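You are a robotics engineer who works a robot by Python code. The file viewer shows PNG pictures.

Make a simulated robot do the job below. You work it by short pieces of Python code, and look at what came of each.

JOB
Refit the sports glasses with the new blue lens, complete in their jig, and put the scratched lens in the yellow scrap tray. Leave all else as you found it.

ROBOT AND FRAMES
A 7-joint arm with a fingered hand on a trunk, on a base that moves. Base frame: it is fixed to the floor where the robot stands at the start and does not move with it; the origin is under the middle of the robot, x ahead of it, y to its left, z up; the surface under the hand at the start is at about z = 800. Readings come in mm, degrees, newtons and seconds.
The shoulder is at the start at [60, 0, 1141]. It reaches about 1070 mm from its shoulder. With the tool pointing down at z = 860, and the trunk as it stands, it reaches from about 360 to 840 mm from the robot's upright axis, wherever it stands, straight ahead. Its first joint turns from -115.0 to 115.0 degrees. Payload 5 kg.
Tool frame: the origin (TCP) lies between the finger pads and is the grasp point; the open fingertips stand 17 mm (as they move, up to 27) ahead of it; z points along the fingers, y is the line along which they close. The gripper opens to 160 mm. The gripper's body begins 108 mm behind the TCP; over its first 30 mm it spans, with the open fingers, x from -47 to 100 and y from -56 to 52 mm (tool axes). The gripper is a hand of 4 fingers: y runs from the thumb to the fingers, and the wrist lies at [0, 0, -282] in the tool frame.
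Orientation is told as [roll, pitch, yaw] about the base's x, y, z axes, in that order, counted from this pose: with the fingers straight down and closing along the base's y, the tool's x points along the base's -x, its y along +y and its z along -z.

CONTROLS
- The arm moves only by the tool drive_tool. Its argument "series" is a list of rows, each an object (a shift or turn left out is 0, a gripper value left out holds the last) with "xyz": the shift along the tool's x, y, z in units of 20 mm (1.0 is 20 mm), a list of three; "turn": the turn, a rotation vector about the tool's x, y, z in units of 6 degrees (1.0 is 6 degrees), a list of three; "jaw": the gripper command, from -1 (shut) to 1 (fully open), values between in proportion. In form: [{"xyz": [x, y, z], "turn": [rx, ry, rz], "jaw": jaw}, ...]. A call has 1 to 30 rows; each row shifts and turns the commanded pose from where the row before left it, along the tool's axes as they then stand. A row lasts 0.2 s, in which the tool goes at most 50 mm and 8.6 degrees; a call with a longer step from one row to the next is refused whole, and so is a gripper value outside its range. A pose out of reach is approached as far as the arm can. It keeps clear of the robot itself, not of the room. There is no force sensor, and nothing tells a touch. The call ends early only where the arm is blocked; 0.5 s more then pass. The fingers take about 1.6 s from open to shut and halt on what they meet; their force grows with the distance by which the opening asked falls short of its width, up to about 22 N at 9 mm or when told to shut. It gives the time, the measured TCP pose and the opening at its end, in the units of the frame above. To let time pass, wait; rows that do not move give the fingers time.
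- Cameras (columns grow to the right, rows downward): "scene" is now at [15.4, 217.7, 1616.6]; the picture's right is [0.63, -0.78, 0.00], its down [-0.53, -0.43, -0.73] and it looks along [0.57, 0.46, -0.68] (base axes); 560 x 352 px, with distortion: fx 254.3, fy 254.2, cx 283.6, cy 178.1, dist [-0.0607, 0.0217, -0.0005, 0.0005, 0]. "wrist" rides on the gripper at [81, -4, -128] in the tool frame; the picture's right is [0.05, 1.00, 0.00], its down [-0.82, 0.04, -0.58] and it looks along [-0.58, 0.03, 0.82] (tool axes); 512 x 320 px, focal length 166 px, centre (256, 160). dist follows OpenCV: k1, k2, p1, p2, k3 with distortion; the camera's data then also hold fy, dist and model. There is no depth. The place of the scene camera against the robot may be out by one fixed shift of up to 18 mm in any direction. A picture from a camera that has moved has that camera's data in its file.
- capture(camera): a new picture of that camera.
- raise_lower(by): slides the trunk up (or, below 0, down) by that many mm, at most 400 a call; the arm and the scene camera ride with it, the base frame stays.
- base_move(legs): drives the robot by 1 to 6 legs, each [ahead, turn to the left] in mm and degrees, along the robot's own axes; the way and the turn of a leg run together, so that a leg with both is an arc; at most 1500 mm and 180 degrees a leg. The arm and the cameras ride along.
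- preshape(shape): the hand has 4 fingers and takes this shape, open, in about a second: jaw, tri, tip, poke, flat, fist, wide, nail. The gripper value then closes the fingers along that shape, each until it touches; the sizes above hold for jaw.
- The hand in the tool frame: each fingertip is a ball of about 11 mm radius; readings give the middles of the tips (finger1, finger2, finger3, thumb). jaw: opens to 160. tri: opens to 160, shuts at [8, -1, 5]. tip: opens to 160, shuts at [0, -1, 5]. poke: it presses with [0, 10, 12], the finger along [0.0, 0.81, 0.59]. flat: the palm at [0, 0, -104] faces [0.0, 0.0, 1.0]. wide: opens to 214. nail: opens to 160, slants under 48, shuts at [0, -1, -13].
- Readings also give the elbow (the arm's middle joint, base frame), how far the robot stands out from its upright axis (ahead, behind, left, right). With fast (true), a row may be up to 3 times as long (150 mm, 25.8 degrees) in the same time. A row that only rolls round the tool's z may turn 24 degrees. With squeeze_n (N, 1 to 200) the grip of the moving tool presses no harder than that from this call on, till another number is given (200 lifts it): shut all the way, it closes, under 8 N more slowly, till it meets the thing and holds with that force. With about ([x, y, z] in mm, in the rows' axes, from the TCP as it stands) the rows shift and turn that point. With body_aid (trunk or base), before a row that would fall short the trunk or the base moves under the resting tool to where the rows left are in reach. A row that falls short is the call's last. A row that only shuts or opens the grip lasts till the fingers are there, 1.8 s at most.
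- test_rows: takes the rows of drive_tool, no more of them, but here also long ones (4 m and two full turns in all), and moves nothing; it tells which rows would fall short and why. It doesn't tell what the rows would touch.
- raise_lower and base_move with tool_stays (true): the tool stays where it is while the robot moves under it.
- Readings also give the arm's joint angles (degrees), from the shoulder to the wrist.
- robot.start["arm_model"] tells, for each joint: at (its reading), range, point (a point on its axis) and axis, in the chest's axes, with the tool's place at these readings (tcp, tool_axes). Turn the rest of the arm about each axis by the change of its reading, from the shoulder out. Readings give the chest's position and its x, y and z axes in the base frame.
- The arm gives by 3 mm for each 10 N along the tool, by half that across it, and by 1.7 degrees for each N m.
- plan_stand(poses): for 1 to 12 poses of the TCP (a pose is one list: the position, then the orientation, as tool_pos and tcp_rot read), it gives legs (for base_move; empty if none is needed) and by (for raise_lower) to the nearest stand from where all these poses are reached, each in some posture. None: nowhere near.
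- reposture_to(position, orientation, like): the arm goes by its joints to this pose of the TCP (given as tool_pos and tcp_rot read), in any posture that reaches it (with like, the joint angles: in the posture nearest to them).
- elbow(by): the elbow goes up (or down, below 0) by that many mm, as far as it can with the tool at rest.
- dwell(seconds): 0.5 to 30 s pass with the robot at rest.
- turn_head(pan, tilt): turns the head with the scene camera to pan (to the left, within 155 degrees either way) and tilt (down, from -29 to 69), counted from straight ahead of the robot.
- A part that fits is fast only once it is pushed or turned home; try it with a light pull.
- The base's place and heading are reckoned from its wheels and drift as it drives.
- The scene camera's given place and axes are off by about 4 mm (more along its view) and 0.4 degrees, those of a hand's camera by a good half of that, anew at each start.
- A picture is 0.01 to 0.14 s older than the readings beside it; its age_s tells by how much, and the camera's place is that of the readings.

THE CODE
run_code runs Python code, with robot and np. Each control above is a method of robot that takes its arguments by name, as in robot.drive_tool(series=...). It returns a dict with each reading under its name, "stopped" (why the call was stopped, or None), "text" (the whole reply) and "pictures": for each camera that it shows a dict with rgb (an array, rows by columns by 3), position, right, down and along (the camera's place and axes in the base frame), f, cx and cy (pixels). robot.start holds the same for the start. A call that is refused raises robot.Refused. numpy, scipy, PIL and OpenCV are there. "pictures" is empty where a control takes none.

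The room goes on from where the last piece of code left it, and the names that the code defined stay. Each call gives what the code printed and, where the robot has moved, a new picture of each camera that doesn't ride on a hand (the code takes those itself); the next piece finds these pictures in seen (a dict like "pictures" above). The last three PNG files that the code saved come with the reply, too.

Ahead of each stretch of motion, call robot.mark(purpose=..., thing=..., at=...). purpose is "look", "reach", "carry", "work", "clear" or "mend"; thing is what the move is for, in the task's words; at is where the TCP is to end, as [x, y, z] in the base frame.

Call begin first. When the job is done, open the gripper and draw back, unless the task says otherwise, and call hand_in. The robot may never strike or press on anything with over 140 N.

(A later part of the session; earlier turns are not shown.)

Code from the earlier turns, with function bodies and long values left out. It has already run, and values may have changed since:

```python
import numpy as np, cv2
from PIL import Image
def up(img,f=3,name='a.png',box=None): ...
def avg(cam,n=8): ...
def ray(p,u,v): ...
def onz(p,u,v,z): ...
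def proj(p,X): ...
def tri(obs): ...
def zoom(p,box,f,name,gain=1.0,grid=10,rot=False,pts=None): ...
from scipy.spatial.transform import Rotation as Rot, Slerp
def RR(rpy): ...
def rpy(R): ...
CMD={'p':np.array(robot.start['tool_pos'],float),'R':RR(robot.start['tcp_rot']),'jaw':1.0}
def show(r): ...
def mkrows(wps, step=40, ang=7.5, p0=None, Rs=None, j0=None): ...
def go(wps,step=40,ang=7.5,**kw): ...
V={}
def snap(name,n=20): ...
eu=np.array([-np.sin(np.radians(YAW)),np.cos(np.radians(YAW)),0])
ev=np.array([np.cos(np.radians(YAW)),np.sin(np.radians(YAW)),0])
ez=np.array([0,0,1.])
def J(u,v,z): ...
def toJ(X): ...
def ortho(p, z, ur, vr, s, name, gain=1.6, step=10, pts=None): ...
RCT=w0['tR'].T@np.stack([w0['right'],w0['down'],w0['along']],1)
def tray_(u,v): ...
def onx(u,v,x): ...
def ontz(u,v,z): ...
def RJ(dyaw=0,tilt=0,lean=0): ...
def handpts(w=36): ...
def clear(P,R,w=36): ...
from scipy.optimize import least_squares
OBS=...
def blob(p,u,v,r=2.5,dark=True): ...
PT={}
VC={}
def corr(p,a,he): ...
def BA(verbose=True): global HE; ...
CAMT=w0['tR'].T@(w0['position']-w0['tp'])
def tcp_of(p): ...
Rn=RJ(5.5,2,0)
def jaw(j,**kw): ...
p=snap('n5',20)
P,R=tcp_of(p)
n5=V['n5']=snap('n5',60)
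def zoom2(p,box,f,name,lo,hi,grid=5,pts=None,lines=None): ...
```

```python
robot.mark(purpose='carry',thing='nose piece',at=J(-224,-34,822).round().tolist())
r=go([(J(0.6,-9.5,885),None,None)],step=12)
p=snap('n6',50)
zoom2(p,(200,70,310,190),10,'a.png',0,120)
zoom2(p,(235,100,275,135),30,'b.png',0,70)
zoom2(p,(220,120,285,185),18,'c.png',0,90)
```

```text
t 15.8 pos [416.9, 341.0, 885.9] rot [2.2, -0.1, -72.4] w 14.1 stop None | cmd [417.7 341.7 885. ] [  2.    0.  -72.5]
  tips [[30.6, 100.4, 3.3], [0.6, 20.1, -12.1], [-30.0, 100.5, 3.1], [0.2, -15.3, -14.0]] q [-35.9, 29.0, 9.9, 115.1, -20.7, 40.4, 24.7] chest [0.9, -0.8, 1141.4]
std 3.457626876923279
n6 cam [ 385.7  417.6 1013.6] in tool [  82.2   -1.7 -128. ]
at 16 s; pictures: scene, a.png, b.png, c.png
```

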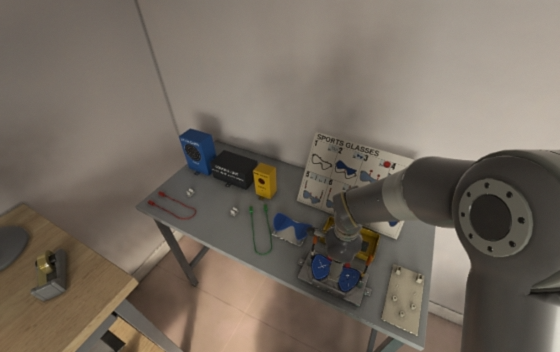

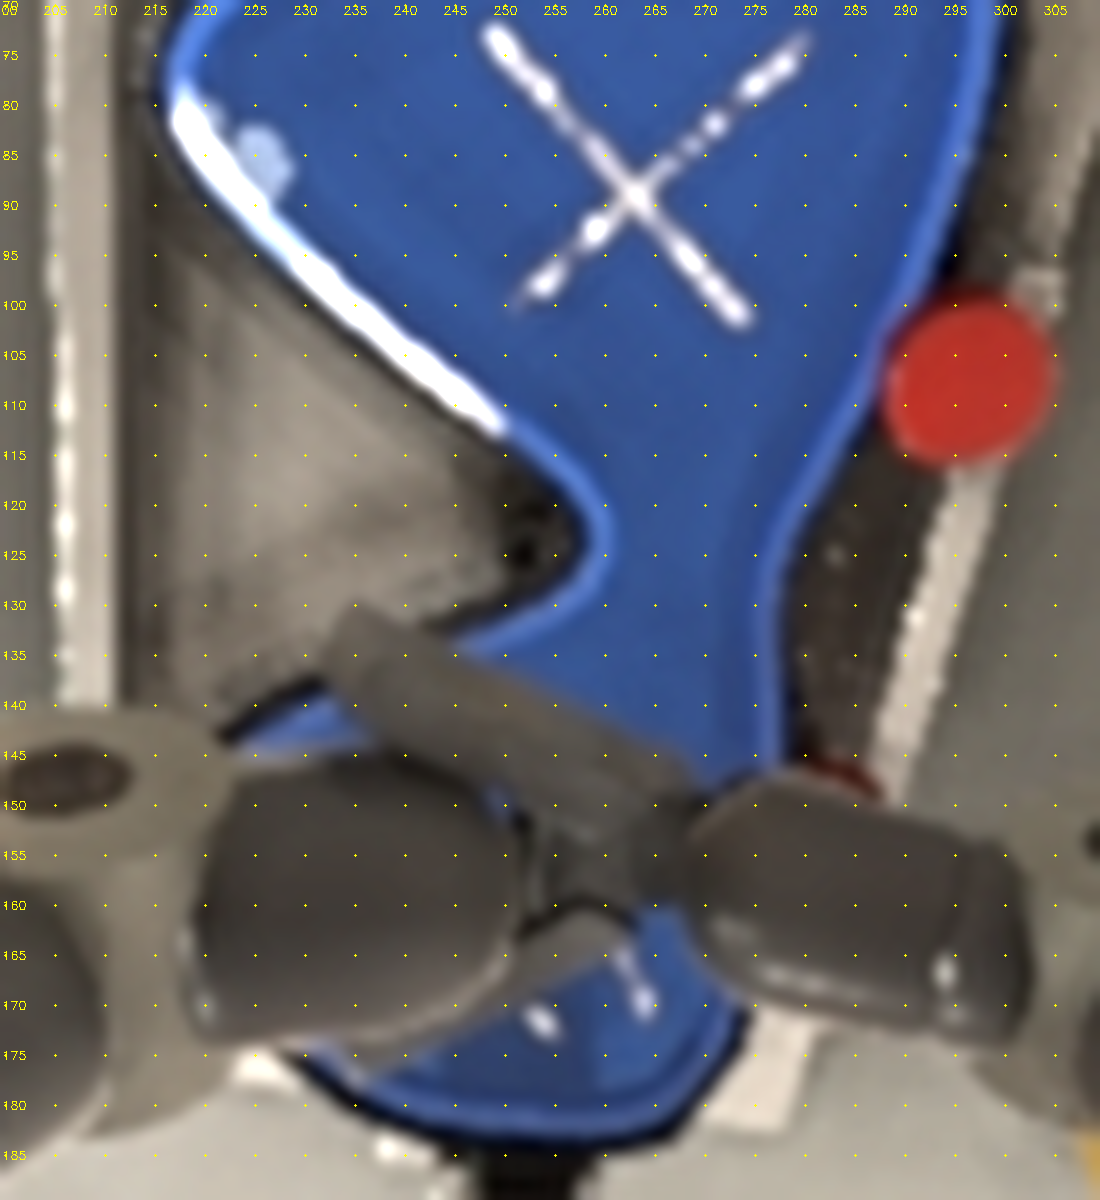

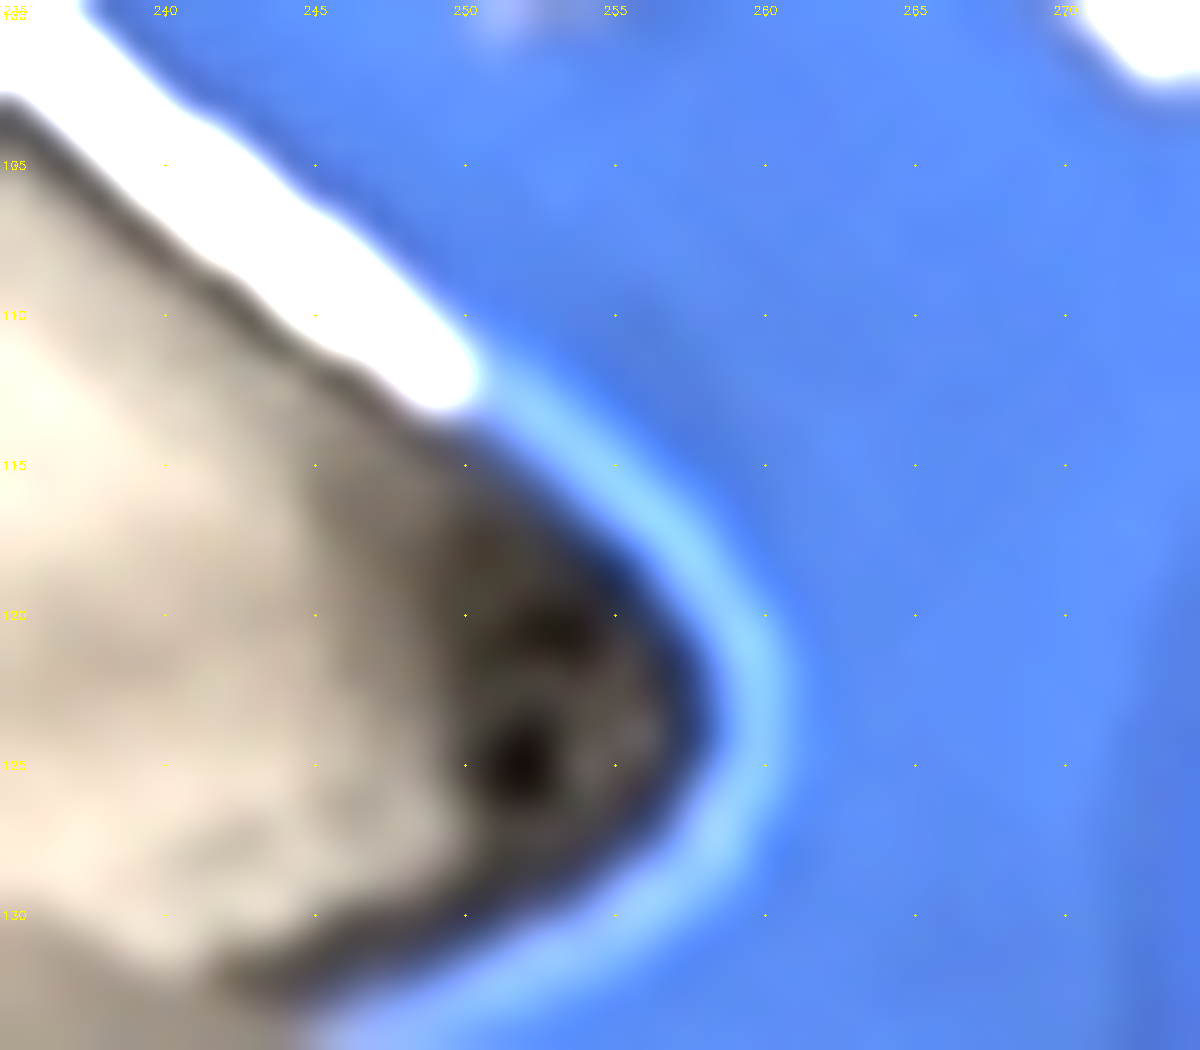

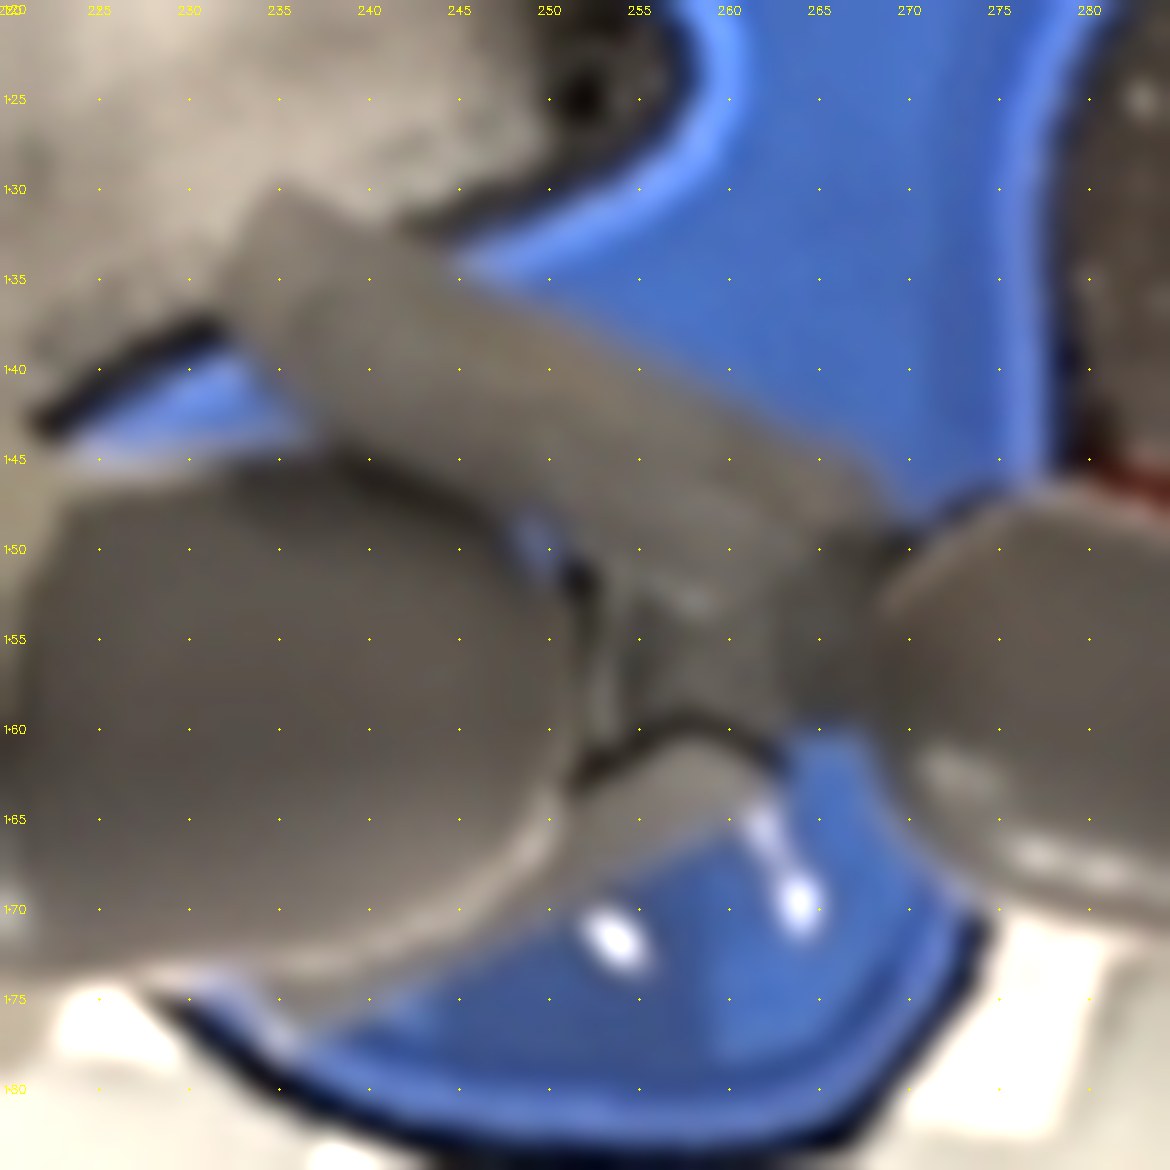

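```python
n6=V['n6']
zoom2(n6,(190,0,330,130),8,'a.png',0,140,10)
OBS['n6']={'pinL':(296.6,107.9),'jigFR':(277.5,182.5),'crossL':(263.2,89),'sLa':(248.3,72),'sLb':(274.3,102),'sLc':(251,100.3),'sLd':(280,73.3),'boss':(251.9,124.9)}
OBS['n5']['boss']=(251.7,135.3)
BA(False); print(toJ(PT['boss']).round(1),[toJ(onz(VC['n6'],251.9,124.9,z)).round(1) for z in(820,823,826)])
def camT(X):  # project tool-frame points
    c=(np.atleast_2d(X)-CAMT)@RCT; return np.stack([256+165.8*c[:,0]/c[:,2],160+165.8*c[:,1]/c[:,2]],1)
def toTool(v,X):
    P,R=tcp_of(VC[v]); return (np.atleast_2d(X)-P)@R
zt=838.6
m3={'wRo':((232,174.7),zt),'wRi':((229,169.5),zt),'rRi':((254.7,160.8),zt),'rRo':((261.3,165.3),zt),'hubN':((250.2,156),836.7),'wLi':((232.5,138.5),zt),'wLo':((234,131.7),zt),'apexR':((267.5,163),836.8)}
M={k:onz(VC['n3'],*px,z) for k,(px,z) in m3.items()}
for h in(6,8,10,12): print(h,proj(VC['n3'],[M['wLo']-h*ez,M['wLi']-h*ez]).round(1).tolist())
M['wLob']=M['wLo']-10*ez; M['wLib']=M['wLi']-10*ez
o5={'wRo':(235.3,177.7),'wRi':(232.3,173.3),'rRi':(257.7,160.3),'rRo':(263.7,163.7),'hubN':(253,156),'wLi':(235.2,141.8),'wLob':(234.7,129.6),'wLib':(231.7,134.5)}
C0=J(1.2,-11,832)
P3,R3=tcp_of(VC['n3'])
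def fitpose(M,obs,x0=np.zeros(6),prior=(3,3,3,30,30,30)):
    ks=list(obs); X=np.array([M[k] for k in ks]); U=np.array([obs[k] for k in ks])
    def T(x,X): 
        B=np.stack([eu,ev,ez],1); Rm=Rot.from_rotvec(B@np.radians(x[3:])).as_matrix()
        return ((np.atleast_2d(X)-C0)@Rm.T+C0+B@x[:3]-P3)@R3
    def f(x): return np.concatenate([((camT(T(x,X))-U)/0.4).ravel(),x/np.array(prior)])
    s=least_squares(f,x0); cov=np.linalg.inv(s.jac.T@s.jac)
    print('x',s.x.round(1),'sd',np.sqrt(np.diag(cov)).round(1),'res',{k:e.round(1).tolist() for k,e in zip(ks,camT(T(s.x,X))-U)})
    return s.x,T
x5,T5=fitpose(M,o5)
print({k:toJ(v).round(1).tolist() for k,v in M.items()})
```

```text
he [-0.76  0.02  0.29 -0.02  0.17 -0.03]
[-18.5  -7.8 782.1] [array([ -2.3, -11.1, 820. ]), array([ -1. , -11.4, 823. ]), array([ 3.00e-01, -1.16e+01,  8.26e+02])]
6 [[234.5, 128.4], [233.1, 135.0]]
8 [[234.7, 127.3], [233.2, 133.9]]
10 [[234.9, 126.3], [233.4, 132.9]]
12 [[235.0, 125.3], [233.6, 131.8]]
x [ 1.4  0.5  0.8 14.2  1.2  1.6] sd [0.8 0.2 1.1 1.3 1.3 0.5] res {'wRo': [0.0, 0.1], 'wRi': [-0.1, -0.0], 'rRi': [-0.2, -0.1], 'rRo': [0.2, -0.3], 'hubN': [-0.5, 0.2], 'wLi': [-0.1, 0.1], 'wLob': [-0.6, -1.0], 'wLib': [1.2, 1.0]}
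{'wRo': [-20.6, -29.8, 838.6], 'wRi': [-14.8, -32.9, 838.6], 'rRi': [-2.4, -11.3, 838.6], 'rRo': [-6.6, -4.7, 838.6], 'hubN': [0.9, -15.7, 836.7], 'wLi': [17.0, -31.9, 838.6], 'wLo': [23.1, -31.2, 838.6], 'apexR': [-4.7, 0.7, 836.8], 'wLob': [23.1, -31.2, 828.6], 'wLib': [17.0, -31.9, 828.6]}
at 16 s; pictures: a.png
```

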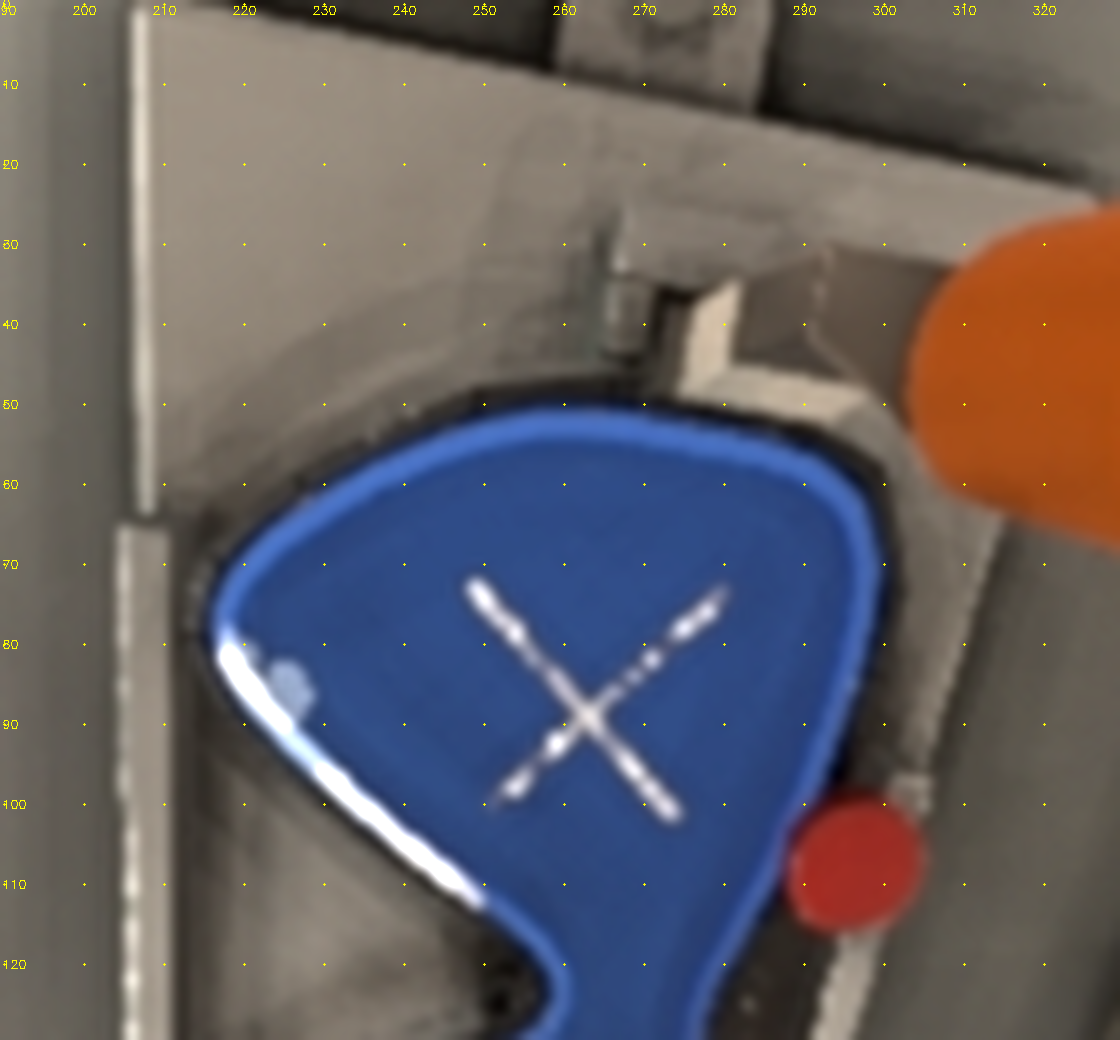

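```python
OBS['n5'].pop('boss'); PT.pop('boss'); BA(False)
P3,R3=tcp_of(VC['n3'])
x5,T5=fitpose(M,o5); x5[3]=14.8
S0J=J(1.2,-11.7,828)
stemT=T5(x5,S0J)[0]; B=np.stack([eu,ev,ez],1)
Rd=Rot.from_rotvec(B@np.radians(x5[3:])).as_matrix()
Rp=Rd.T@R3
print('stem in tool',stemT.round(1),'hand',rpy(Rp).round(1))
def path(pts,Rs,vmax=45,jaws=None,rad=35,ang=8.2,v0=14,v1=10):
    # rounded polyline with a soft start and stop; Rs: list of (fraction,R)
    pts=[CMD['p'].copy()]+[np.array(q,float) for q in pts]; D=[pts[0]]
    for a,b,c in zip(pts[:-2],pts[1:-1],pts[2:]):
        r1=min(rad,np.linalg.norm(b-a)*.5); r2=min(rad,np.linalg.norm(c-b)*.5)
        s=b+(a-b)/np.linalg.norm(a-b)*r1; e=b+(c-b)/np.linalg.norm(c-b)*r2
        for t in np.linspace(0,1,9): D.append((1-t)**2*s+2*t*(1-t)*b+t*t*e)
    D.append(pts[-1]); D=np.array(D); L=np.r_[0,np.cumsum(np.linalg.norm(np.diff(D,axis=0),axis=1))]
    fr=[0]+[f for f,_ in Rs]; RL=[CMD['R']]+[R for _,R in Rs]
    if fr[-1]<1: fr.append(1); RL.append(RL[-1])
    sl=Slerp(fr,Rot.from_matrix(RL)); ss=[0]
    while ss[-1]<L[-1]-1e-6:
        s=ss[-1]; st=min(vmax,v0+0.7*s,v1+0.4*(L[-1]-s))
        while np.degrees((sl(s/L[-1]).inv()*sl(min(1,(s+st)/L[-1]))).magnitude())>ang: st*=.93
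        ss.append(min(L[-1],s+st))
    out=[]
    for s in ss[1:]:
        j=None if jaws is None else float(np.interp(s/L[-1],[0]+[f for f,_ in jaws],[CMD['jaw']]+[x for _,x in jaws]))
        out.append((np.array([np.interp(s,L,D[:,i]) for i in range(3)]),sl(min(1,s/L[-1])).as_matrix(),j,50))
    return out
sA=PT['sockA'].copy()
Pp=sA-Rp@stemT; print('TCP home',toJ(Pp))
wp=path([J(0.6,-9.5,1018),J(-215,-30,1018),Pp+40*ez],[(0.25,Rn),(0.75,Rp)],rad=30)
for w_ in wp: 
    c=clear(w_[0],w_[1],14); print(toJ(w_[0]).round(),min(v[0] for v in c.values()),end='; ')
r=go(wp,ang=8.5)
p=snap('n7',40)
zoom(p,(0,0,512,320),3,'a.png',1.1,grid=20)
zoom2(p,(200,80,330,190),10,'b.png',0,200)
```

```text
he [-0.76  0.03  0.29 -0.03  0.17 -0.03]
x [ 1.4  0.6  0.8 14.2  1.2  1.6] sd [0.8 0.2 1.1 1.3 1.3 0.5] res {'wRo': [0.0, 0.1], 'wRi': [-0.1, -0.0], 'rRi': [-0.2, -0.1], 'rRo': [0.2, -0.3], 'hubN': [-0.5, 0.2], 'wLi': [-0.1, 0.1], 'wLob': [-0.6, -1.0], 'wLib': [1.2, 1.0]}
stem in tool [ 1.8 -1.  -1.3] hand [ 16.9  -2.6 -74.3]
TCP home [-225.83025436  -32.63360746  812.34946464]
[  1.  -9. 899.] 30.5; [  1.  -9. 923.] 50.7; [  1.  -9. 963.] 60.8; [  -4.  -10. 1007.] 69.4; [ -46.  -14. 1018.] 44.2; [ -91.  -18. 1018.] 32.6; [-135.  -22. 1018.] 54.7; [-180.  -27. 1018.] 91.8; [-215.  -30.  997.] 113.4; [-219.  -31.  953.] 95.1; [-222.  -32.  908.] 76.0; [-224.  -32.  876.] 68.9; [-226.  -33.  856.] 69.7; [-226.  -33.  852.] 69.9; t 19.0 pos [442.7, 115.2, 851.8] rot [16.9, -2.6, -74.1] w 13.1 stop None | cmd [442.1 115.4 852.3] [ 16.9  -2.6 -74.3]
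  tips [[29.8, 93.4, 4.6], [0.6, 20.1, -12.1], [-30.9, 94.6, 4.7], [0.2, -15.3, -14.0]] q [-30.0, 21.1, -11.5, 143.6, -22.7, -1.3, 27.0] chest [0.7, -1.0, 1141.4]
std 3.496753457102909
n7 cam [379.7 187.5 970.3] in tool [  81.3   -3.5 -128.9]
at 19 s; pictures: scene, a.png, b.png
```

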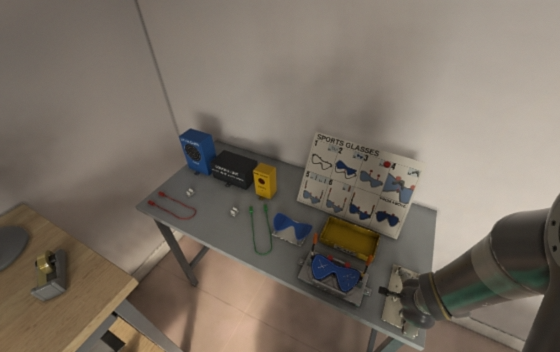

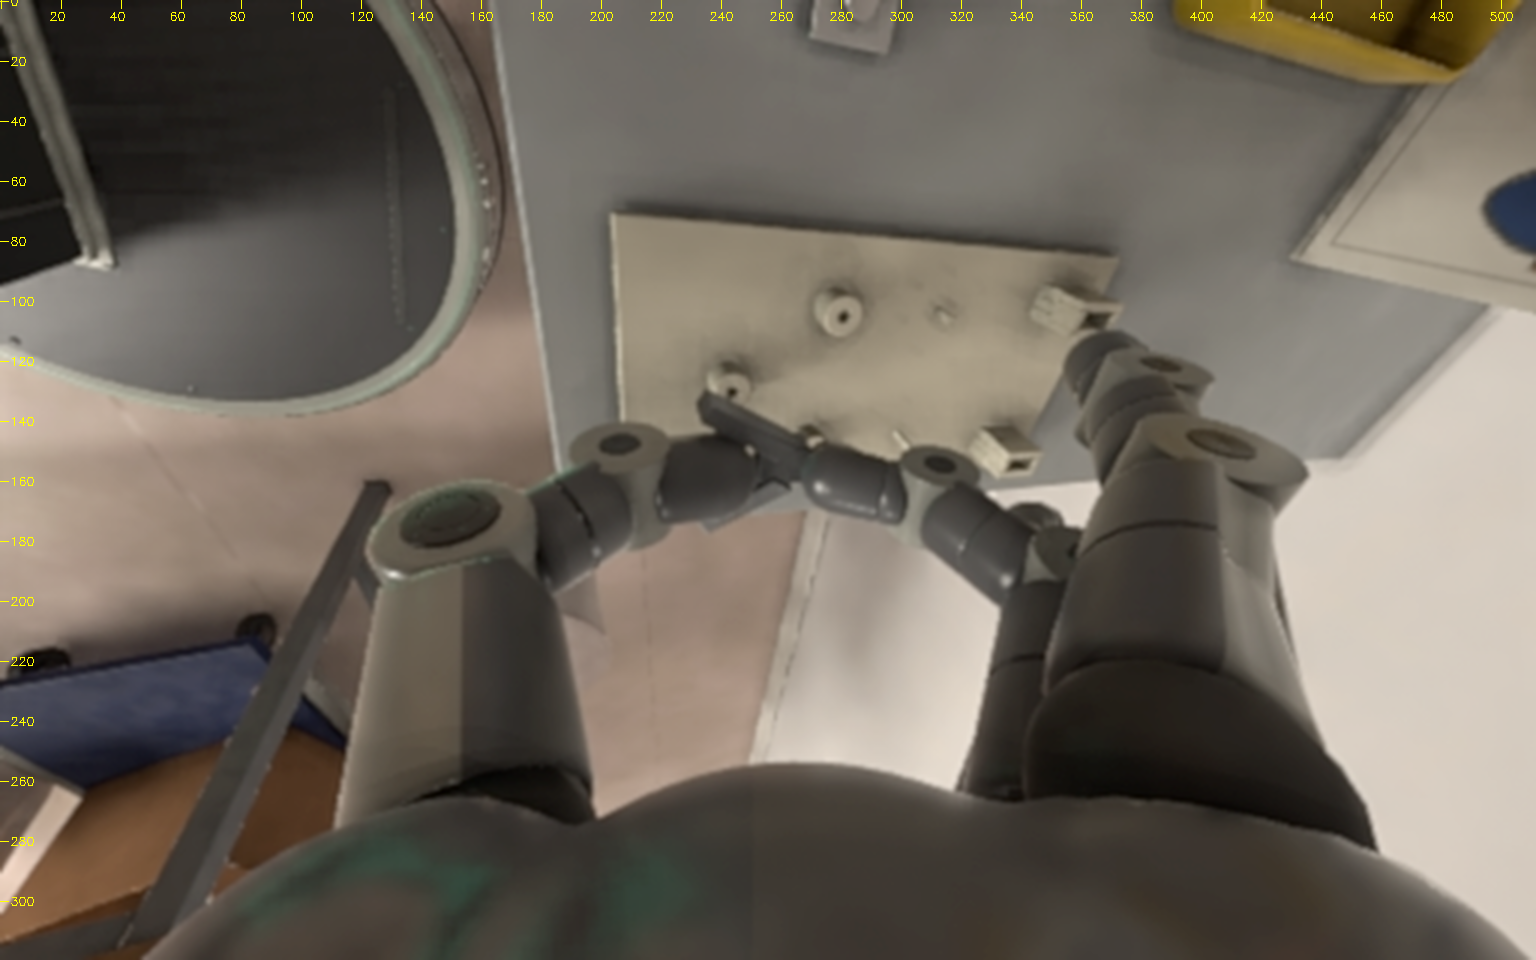

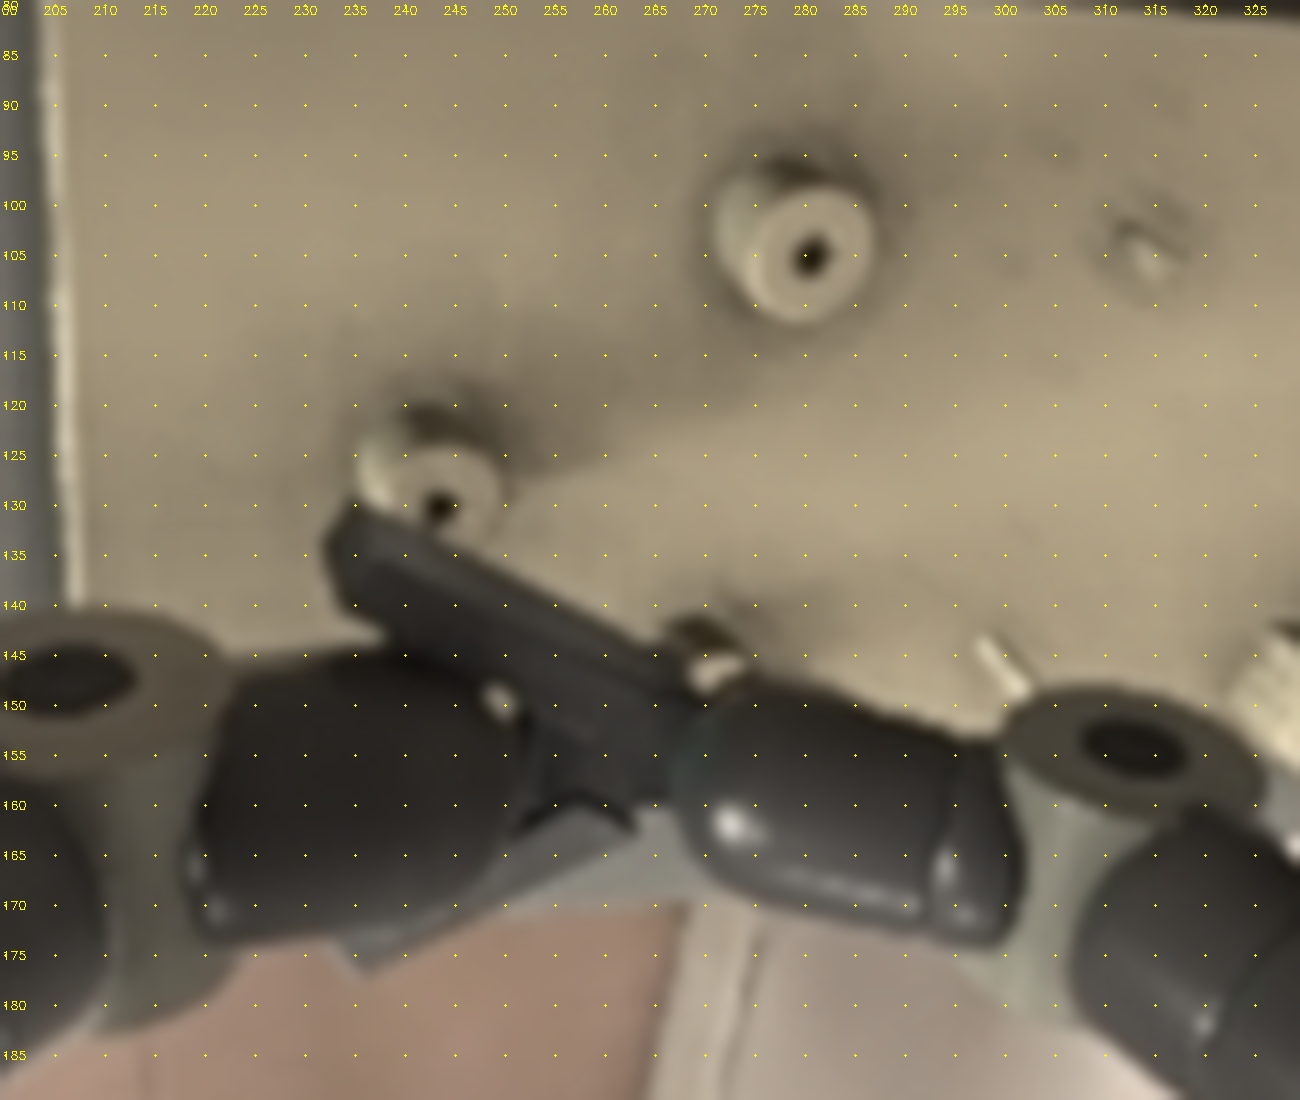

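```python
n7=V['n7']
zoom2(n7,(195,60,385,170),8,'a.png',0,200,10)
zoom2(n7,(220,115,285,185),17,'b.png',0,80)
OBS['n7']={'sockA':blob(n7,243.4,130,2.3),'sockL':blob(n7,280.5,105,2.6),'rectL':blob(n7,364.3,105.2,4),'rectR':blob(n7,339.5,153.7,3.5),'rackNL':(203,70.6),'rackFL':(372,85.6)}
print(OBS['n7'])
BA()
P,R=tcp_of(VC['n7']); print('tcp',toJ(P).round(1),'cmd',toJ(CMD['p']).round(1),(rpy(R)-rpy(CMD['R'])).round(2))
print('stem',toJ(P+R@stemT).round(1),'sock',toJ(PT['sockA']).round(1))
```

```text
{'sockA': (243.47, 130.48), 'sockL': (280.7, 105.2), 'rectL': (364.13, 106.4), 'rectR': (338.95, 154.55), 'rackNL': (203, 70.6), 'rackFL': (372, 85.6)}
w0 [-0.38 -0.41  0.23  0.08 -0.07 -0.04] rms 0.3 [('sLb', [0.2, 1.0]), ('wingLi', [0.1, 0.8]), ('wingRo', [-0.1, 0.7])]
w2 [ 0.21  0.74 -0.01 -0.05  0.14 -0.06] rms 0.26 [('sLc', [-0.7, -0.7])]
n1 [0.35 0.53 0.29 0.05 0.04 0.19] rms 0.27 []
n2 [-0.47 -0.89 -0.33 -0.03 -0.01  0.04] rms 0.24 [('sLc', [-0.3, 0.8])]
n3 [ 0.34 -0.    0.98  0.01  0.   -0.13] rms 0.27 [('wingRo', [-1.1, 0.3])]
n5 [ 1.04  0.64  0.54 -0.05 -0.29  0.  ] rms 0.27 []
n6 [-1.38 -0.81 -0.74 -0.12  0.15  0.13] rms 0.24 []
n7 [ 0.13  0.14 -1.    0.07  0.05 -0.05] rms 0.07 []
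he [-1.08  0.33  0.31 -0.02  0.08 -0.04]
{'apexL': [6.9, 0.5, 836.7], 'apexR': [-5.0, 0.7, 837.3], 'crossL': [43.0, -6.5, 831.6], 'hubN': [0.4, -15.8, 836.9], 'jigFL': [106.3, 47.5, 809.8], 'jigFR': [-103.1, 47.2, 810.1], 'jigNL': [103.4, -66.2, 813.8], 'jigNR': [-103.2, -66.6, 810.7], 'pinL': [30.7, 31.9, 837.1], 'pinR': [-28.7, 31.5, 838.7], 'rackFL': [-172.3, 126.9, 803.2], 'rackNL': [-172.4, -71.6, 802.9], 'rectL': [-190.5, 102.3, 826.5], 'rectR': [-257.6, 101.9, 826.8], 'rootRi': [-4.1, -10.8, 837.0], 'rootRo': [-8.1, -4.2, 837.1], 'sLa': [56.5, -23.3, 836.5], 'sLb': [31.1, 8.4, 830.3], 'sLc': [29.5, -16.6, 829.2], 'sLd': [60.2, 6.5, 838.7], 'sRa': [-61.5, 15.0, 839.6], 'sockA': [-224.0, -34.1, 815.1], 'sockL': [-195.9, 2.7, 815.3], 'sockR': [-251.9, 2.7, 814.9], 'topR': [-80.9, -1.5, 985.1], 'wallNL': [55.9, -59.1, 832.9], 'wingLi': [17.5, -32.2, 840.1], 'wingLo': [22.9, -30.9, 839.0], 'wingRi': [-16.0, -32.8, 838.3], 'wingRo': [-21.4, -30.7, 838.9]}
tcp [-226.5  -31.3  850.8] cmd [-225.8  -32.6  852.3] [0.06 0.02 0.3 ]
stem [-224.8  -32.8  851.7] sock [-224.   -34.1  815.1]
at 19 s; pictures: a.png, b.png
```

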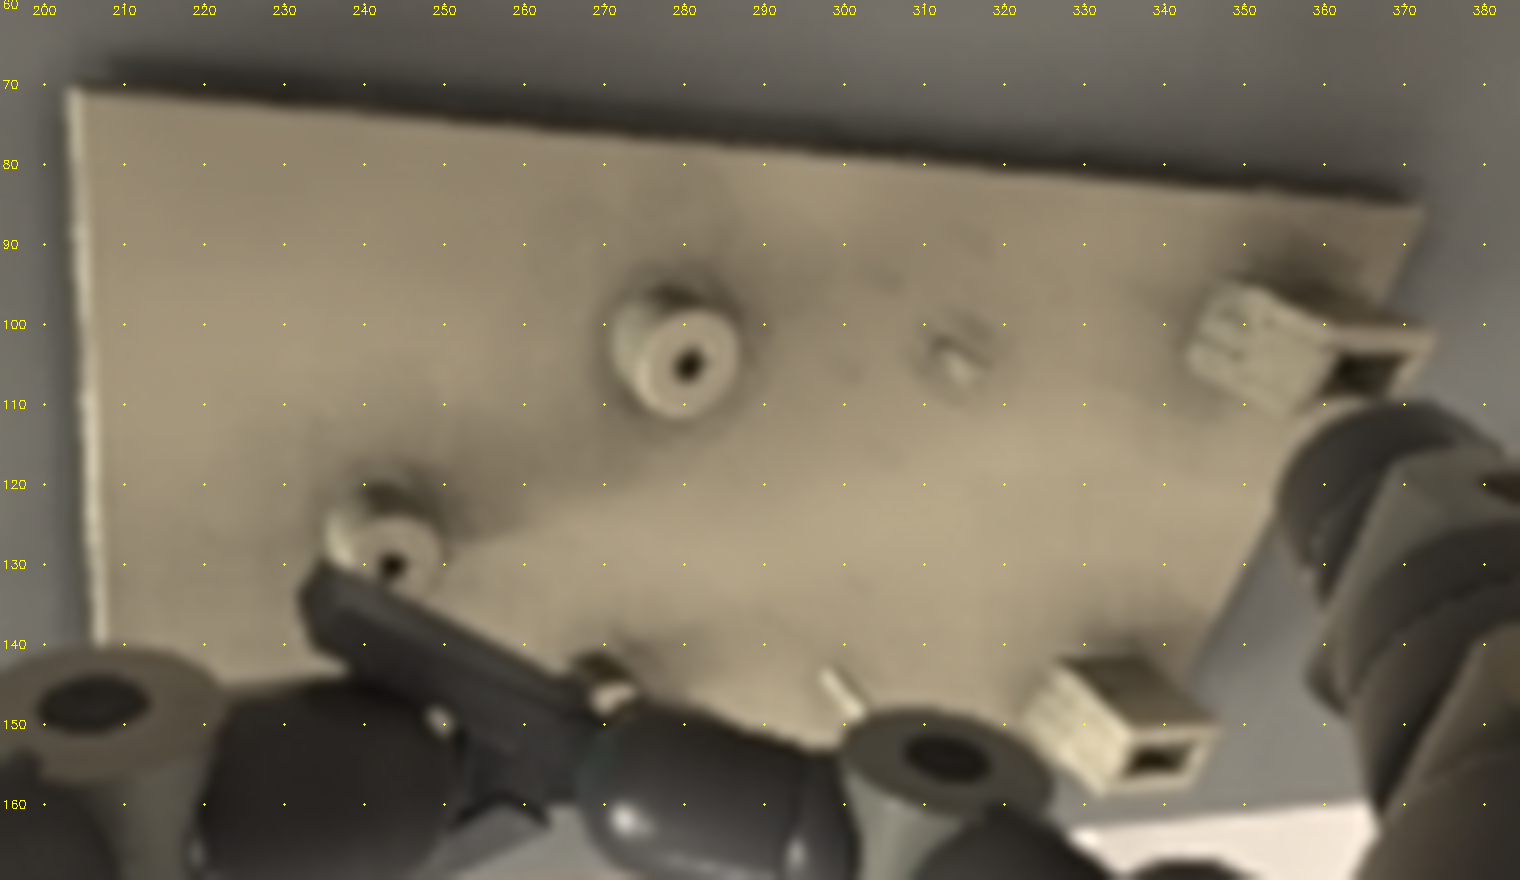

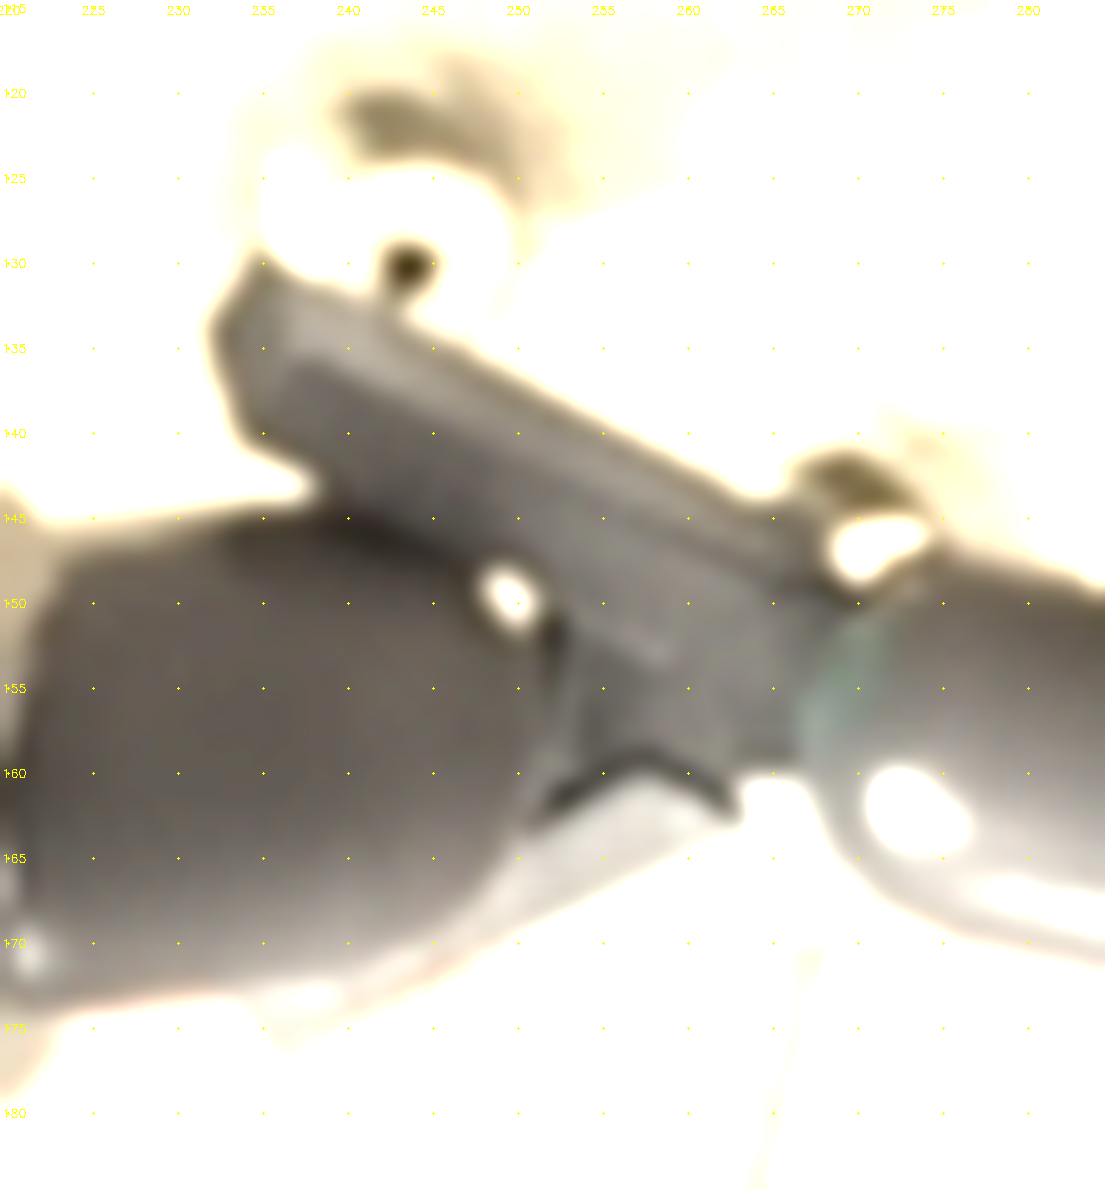

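```python
for v in('w2','n1','n2','n3','n5','n6','n7'):
    P,R=tcp_of(VC[v]); print(v,'act-cmd',(toJ(P)-toJ(V[v]['cp'])).round(1),'read-cmd',(toJ(V[v]['tp'])-toJ(V[v]['cp'])).round(1),'cam-cmd',(toJ(tcp_of(V[v])[0])-toJ(V[v]['cp'])).round(1),(rpy(R)-rpy(V[v]['cR'])).round(2))
def rel(du,dv,dz): return CMD['p']+du*eu+dv*ev+dz*ez
r=go([(rel(0.7,-1.2,-16),None,None,8),(rel(0.7,-1.2,-23.5),None,None,4)])
p=snap('n8',40)
zoom2(p,(195,65,400,185),7,'a.png',0,200,10)
zoom2(p,(220,115,285,185),17,'b.png',0,130)
```

```text
w2 act-cmd [-1.   4.8 -1.8] read-cmd [-1.2  1.9 -1.6] cam-cmd [-2.1  3.7 -1.3] [ 0.17  0.12 -0.04]
n1 act-cmd [ 0.5  0.7 -1.8] read-cmd [ 1.2 -0.7  0.6] cam-cmd [ 0.9 -0.6 -1.8] [ 0.26 -0.03  0.26]
n2 act-cmd [ 1.1  1.9 -1.7] read-cmd [0.6 0.6 0. ] cam-cmd [ 3.   1.8 -1.2] [ 0.05 -0.1   0.37]
n3 act-cmd [-0.1  0.6 -0. ] read-cmd [0.6 0.  1. ] cam-cmd [ 1.  -0.2 -0.7] [ 0.13 -0.16  0.11]
n5 act-cmd [-0.4  1.1 -1.3] read-cmd [-1.1  0.2  0. ] cam-cmd [ 0.5 -1.3 -1.8] [ 0.48 -0.17  0.32]
n6 act-cmd [-0.6 -0.  -0.7] read-cmd [-0.5 -0.9  0.9] cam-cmd [1.1 1.1 0.2] [ 0.07 -0.13  0.43]
n7 act-cmd [-0.7  1.3 -1.5] read-cmd [-0.3  0.5 -0.5] cam-cmd [ 0.1  0.6 -0.3] [0.06 0.02 0.3 ]
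t 20.5 pos [440.7, 116.2, 829.3] rot [16.9, -2.6, -74.0] w 13.0 stop None | cmd [440.8 115.9 828.8] [ 16.9  -2.6 -74.3]
  tips [[29.8, 93.4, 4.6], [0.6, 20.1, -12.1], [-30.9, 94.6, 4.7], [0.4, -16.1, -12.1]] q [-32.8, 25.5, -14.0, 143.5, -20.2, -6.2, 28.1] chest [0.7, -1.0, 1141.4]
std 4.0256094422012305
n8 cam [377.6 188.7 946.6] in tool [  81.7   -3.7 -127.7]
at 20 s; pictures: scene, a.png, b.png
```

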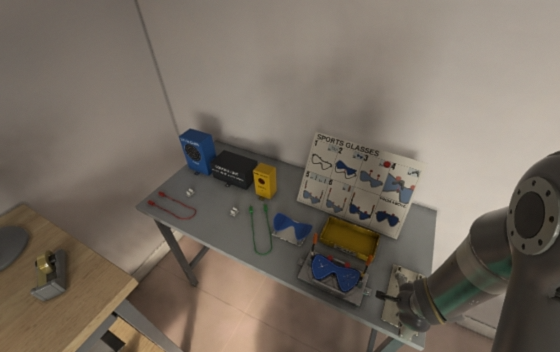

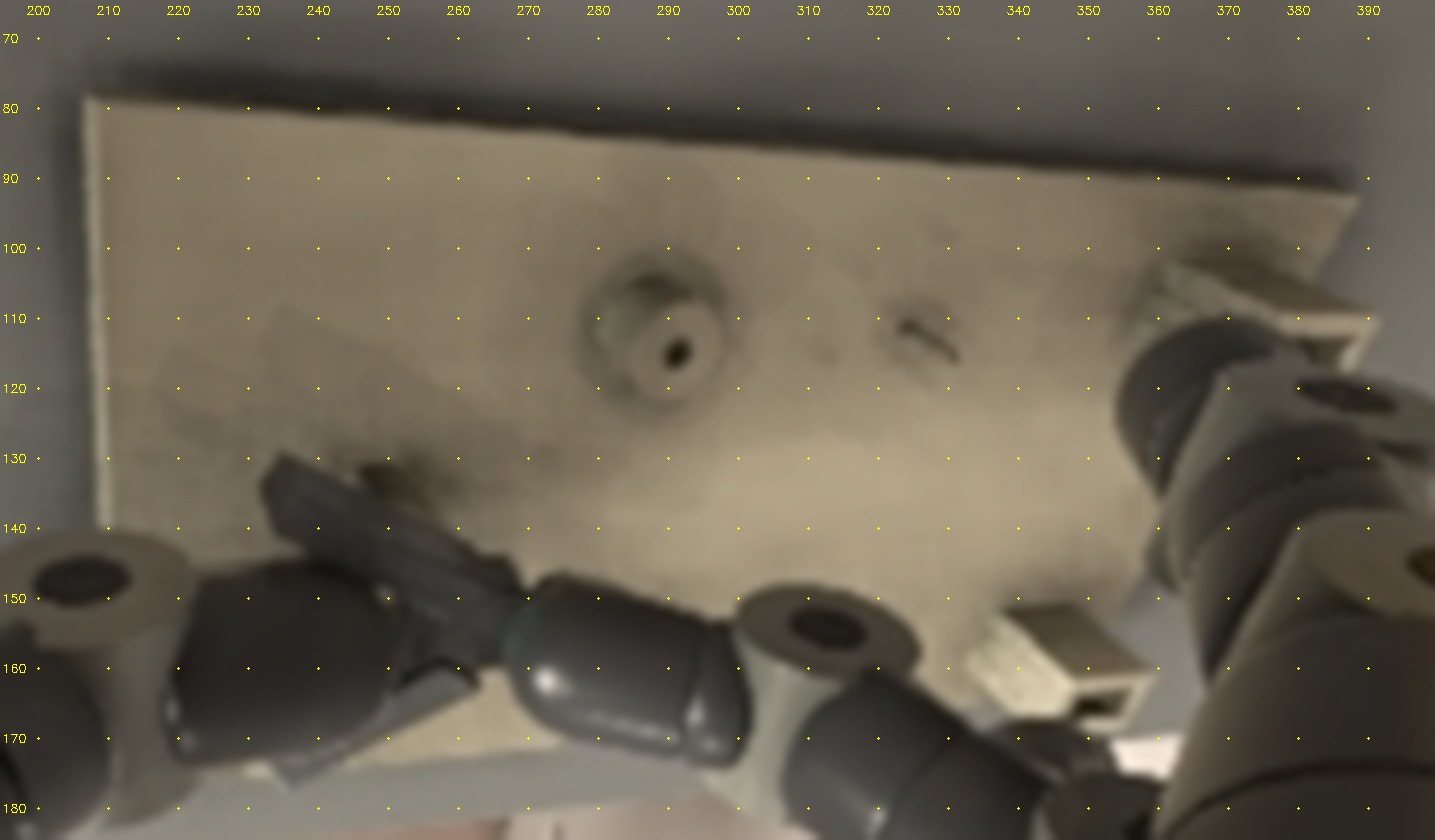

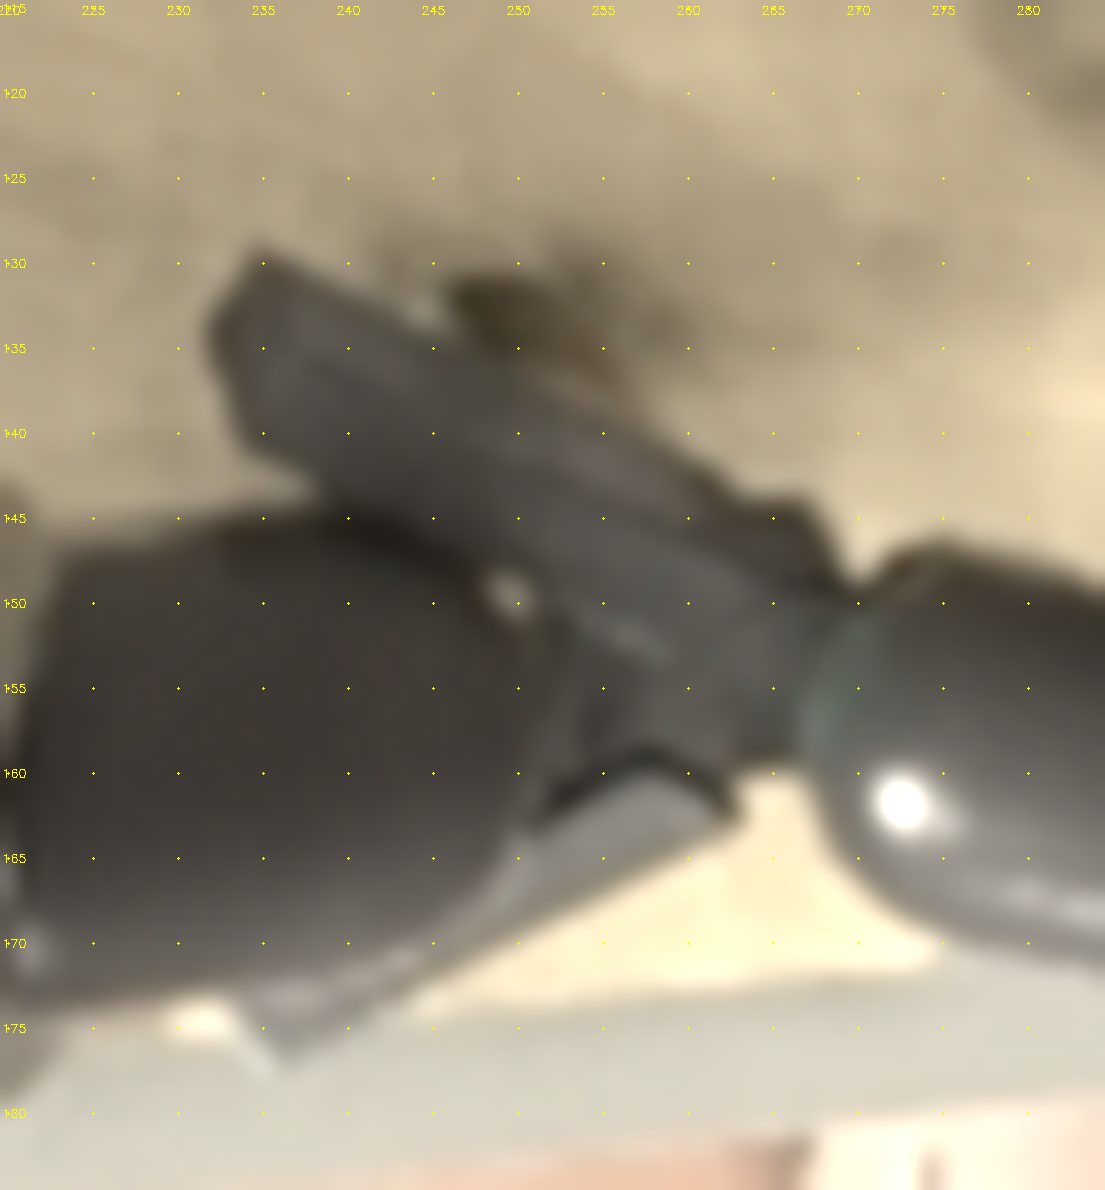

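```python
n8=V['n8']
OBS['n8']={'sockL':blob(n8,291.3,115,2.8),'rectR':blob(n8,350.8,165.3,3.5),'rackNL':(206.6,78.3),'rackFL':(388.7,92.7)}
OBS['n7']['rectLc']=(373.7,101.2); OBS['n8']['rectLc']=(391.8,109.6)
OBS['n7']['rectRc']=(346.6,149.7); OBS['n8']['rectRc']=(359.7,160.3)
BA(False)
P3,R3=tcp_of(VC['n3'])
m3={'wRo':((232,174.7),zt),'wRi':((229,169.5),zt),'rRi':((254.7,160.8),zt),'rRo':((261.3,165.3),zt),'wLi':((232.3,138.5),zt),'wLob':((235,126.8),829.5),'wLib':((231.8,133),829.5),'rLob':((263.8,146.2),829.5),'apexLb':((268.7,146.6),828.5)}
M={k:onz(VC['n3'],*px,z) for k,(px,z) in m3.items()}
o8={'wRo':(236.3,177.2),'wRi':(233,173.3),'rRi':(257.5,159.9),'rRo':(263.3,163),'wLi':(233.8,141.2),'wLob':(234.6,129.3),'wLib':(231.7,134.3),'rLob':(263,143.7),'apexLb':(266.9,143.6)}
C0=J(0.8,-11,832)
x8,T8=fitpose(M,o8,prior=(1.5,3,2,30,30,30))
Sb=onz(VC['n6'],251.9,124.9,827.7); print('boss',toJ(Sb).round(1))
P,R=tcp_of(VC['n8']); print('tcp',toJ(P).round(1),'cmd',toJ(CMD['p']).round(1))
for L in(0,6,9): print(L,toJ(P+R@T8(x8,Sb-L*ez)[0]).round(1))
print('sock',toJ(PT['sockA']).round(1))
```

```text
he [-0.97  0.35  0.48 -0.03  0.06 -0.02]
x [-0.   0.7 -2.  13.1 -2.   2.7] sd [0.6 0.2 0.8 1.  1.1 0.5] res {'wRo': [-0.4, 0.3], 'wRi': [-0.3, -0.5], 'rRi': [-0.2, -0.4], 'rRo': [0.4, -0.2], 'wLi': [0.7, -0.3], 'wLob': [-0.4, -0.4], 'wLib': [-0.4, 1.3], 'rLob': [0.1, 0.2], 'apexLb': [0.6, -0.0]}
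boss [ 6.000e-01 -1.180e+01  8.277e+02]
tcp [-225.2  -32.8  828. ] cmd [-225.1  -33.8  828.8]
0 [-225.4  -33.4  825.9]
6 [-225.7  -33.3  820. ]
9 [-225.9  -33.2  817. ]
sock [-223.9  -34.2  814.9]
at 20 s; pictures: none, as the robot has not moved
```

```python
r=go([(rel(1.6,-0.8,-1),None,None),(rel(1.6,-0.8,-8),None,None,2.5)])
p=snap('n9',30)
def pair(a,b,box,f,name,lo,hi):
    Image.fromarray(np.hstack([zoom2(V[a],box,f,None,lo,hi),zoom2(V[b],box,f,None,lo,hi)])).save(name)
pair('n8','n9',(220,115,285,185),12,'a.png',0,130)
zoom2(p,(195,65,400,185),7,'b.png',0,200,10)
```

```text
t 21.6 pos [439.9, 117.9, 819.8] rot [16.9, -2.6, -74.1] w 13.0 stop None | cmd [439.7 117.3 820.8] [ 16.9  -2.6 -74.3]
  tips [[29.8, 93.4, 4.6], [0.6, 20.1, -12.1], [-30.9, 94.6, 4.7], [0.4, -16.1, -12.1]] q [-33.9, 27.2, -14.7, 143.4, -18.9, -8.1, 28.6] chest [0.9, -1.0, 1141.4]
std 3.7306017941912186
n9 cam [375.3 190.2 938.6] in tool [  81.8   -4.8 -129.6]
at 22 s; pictures: scene, a.png, b.png
```

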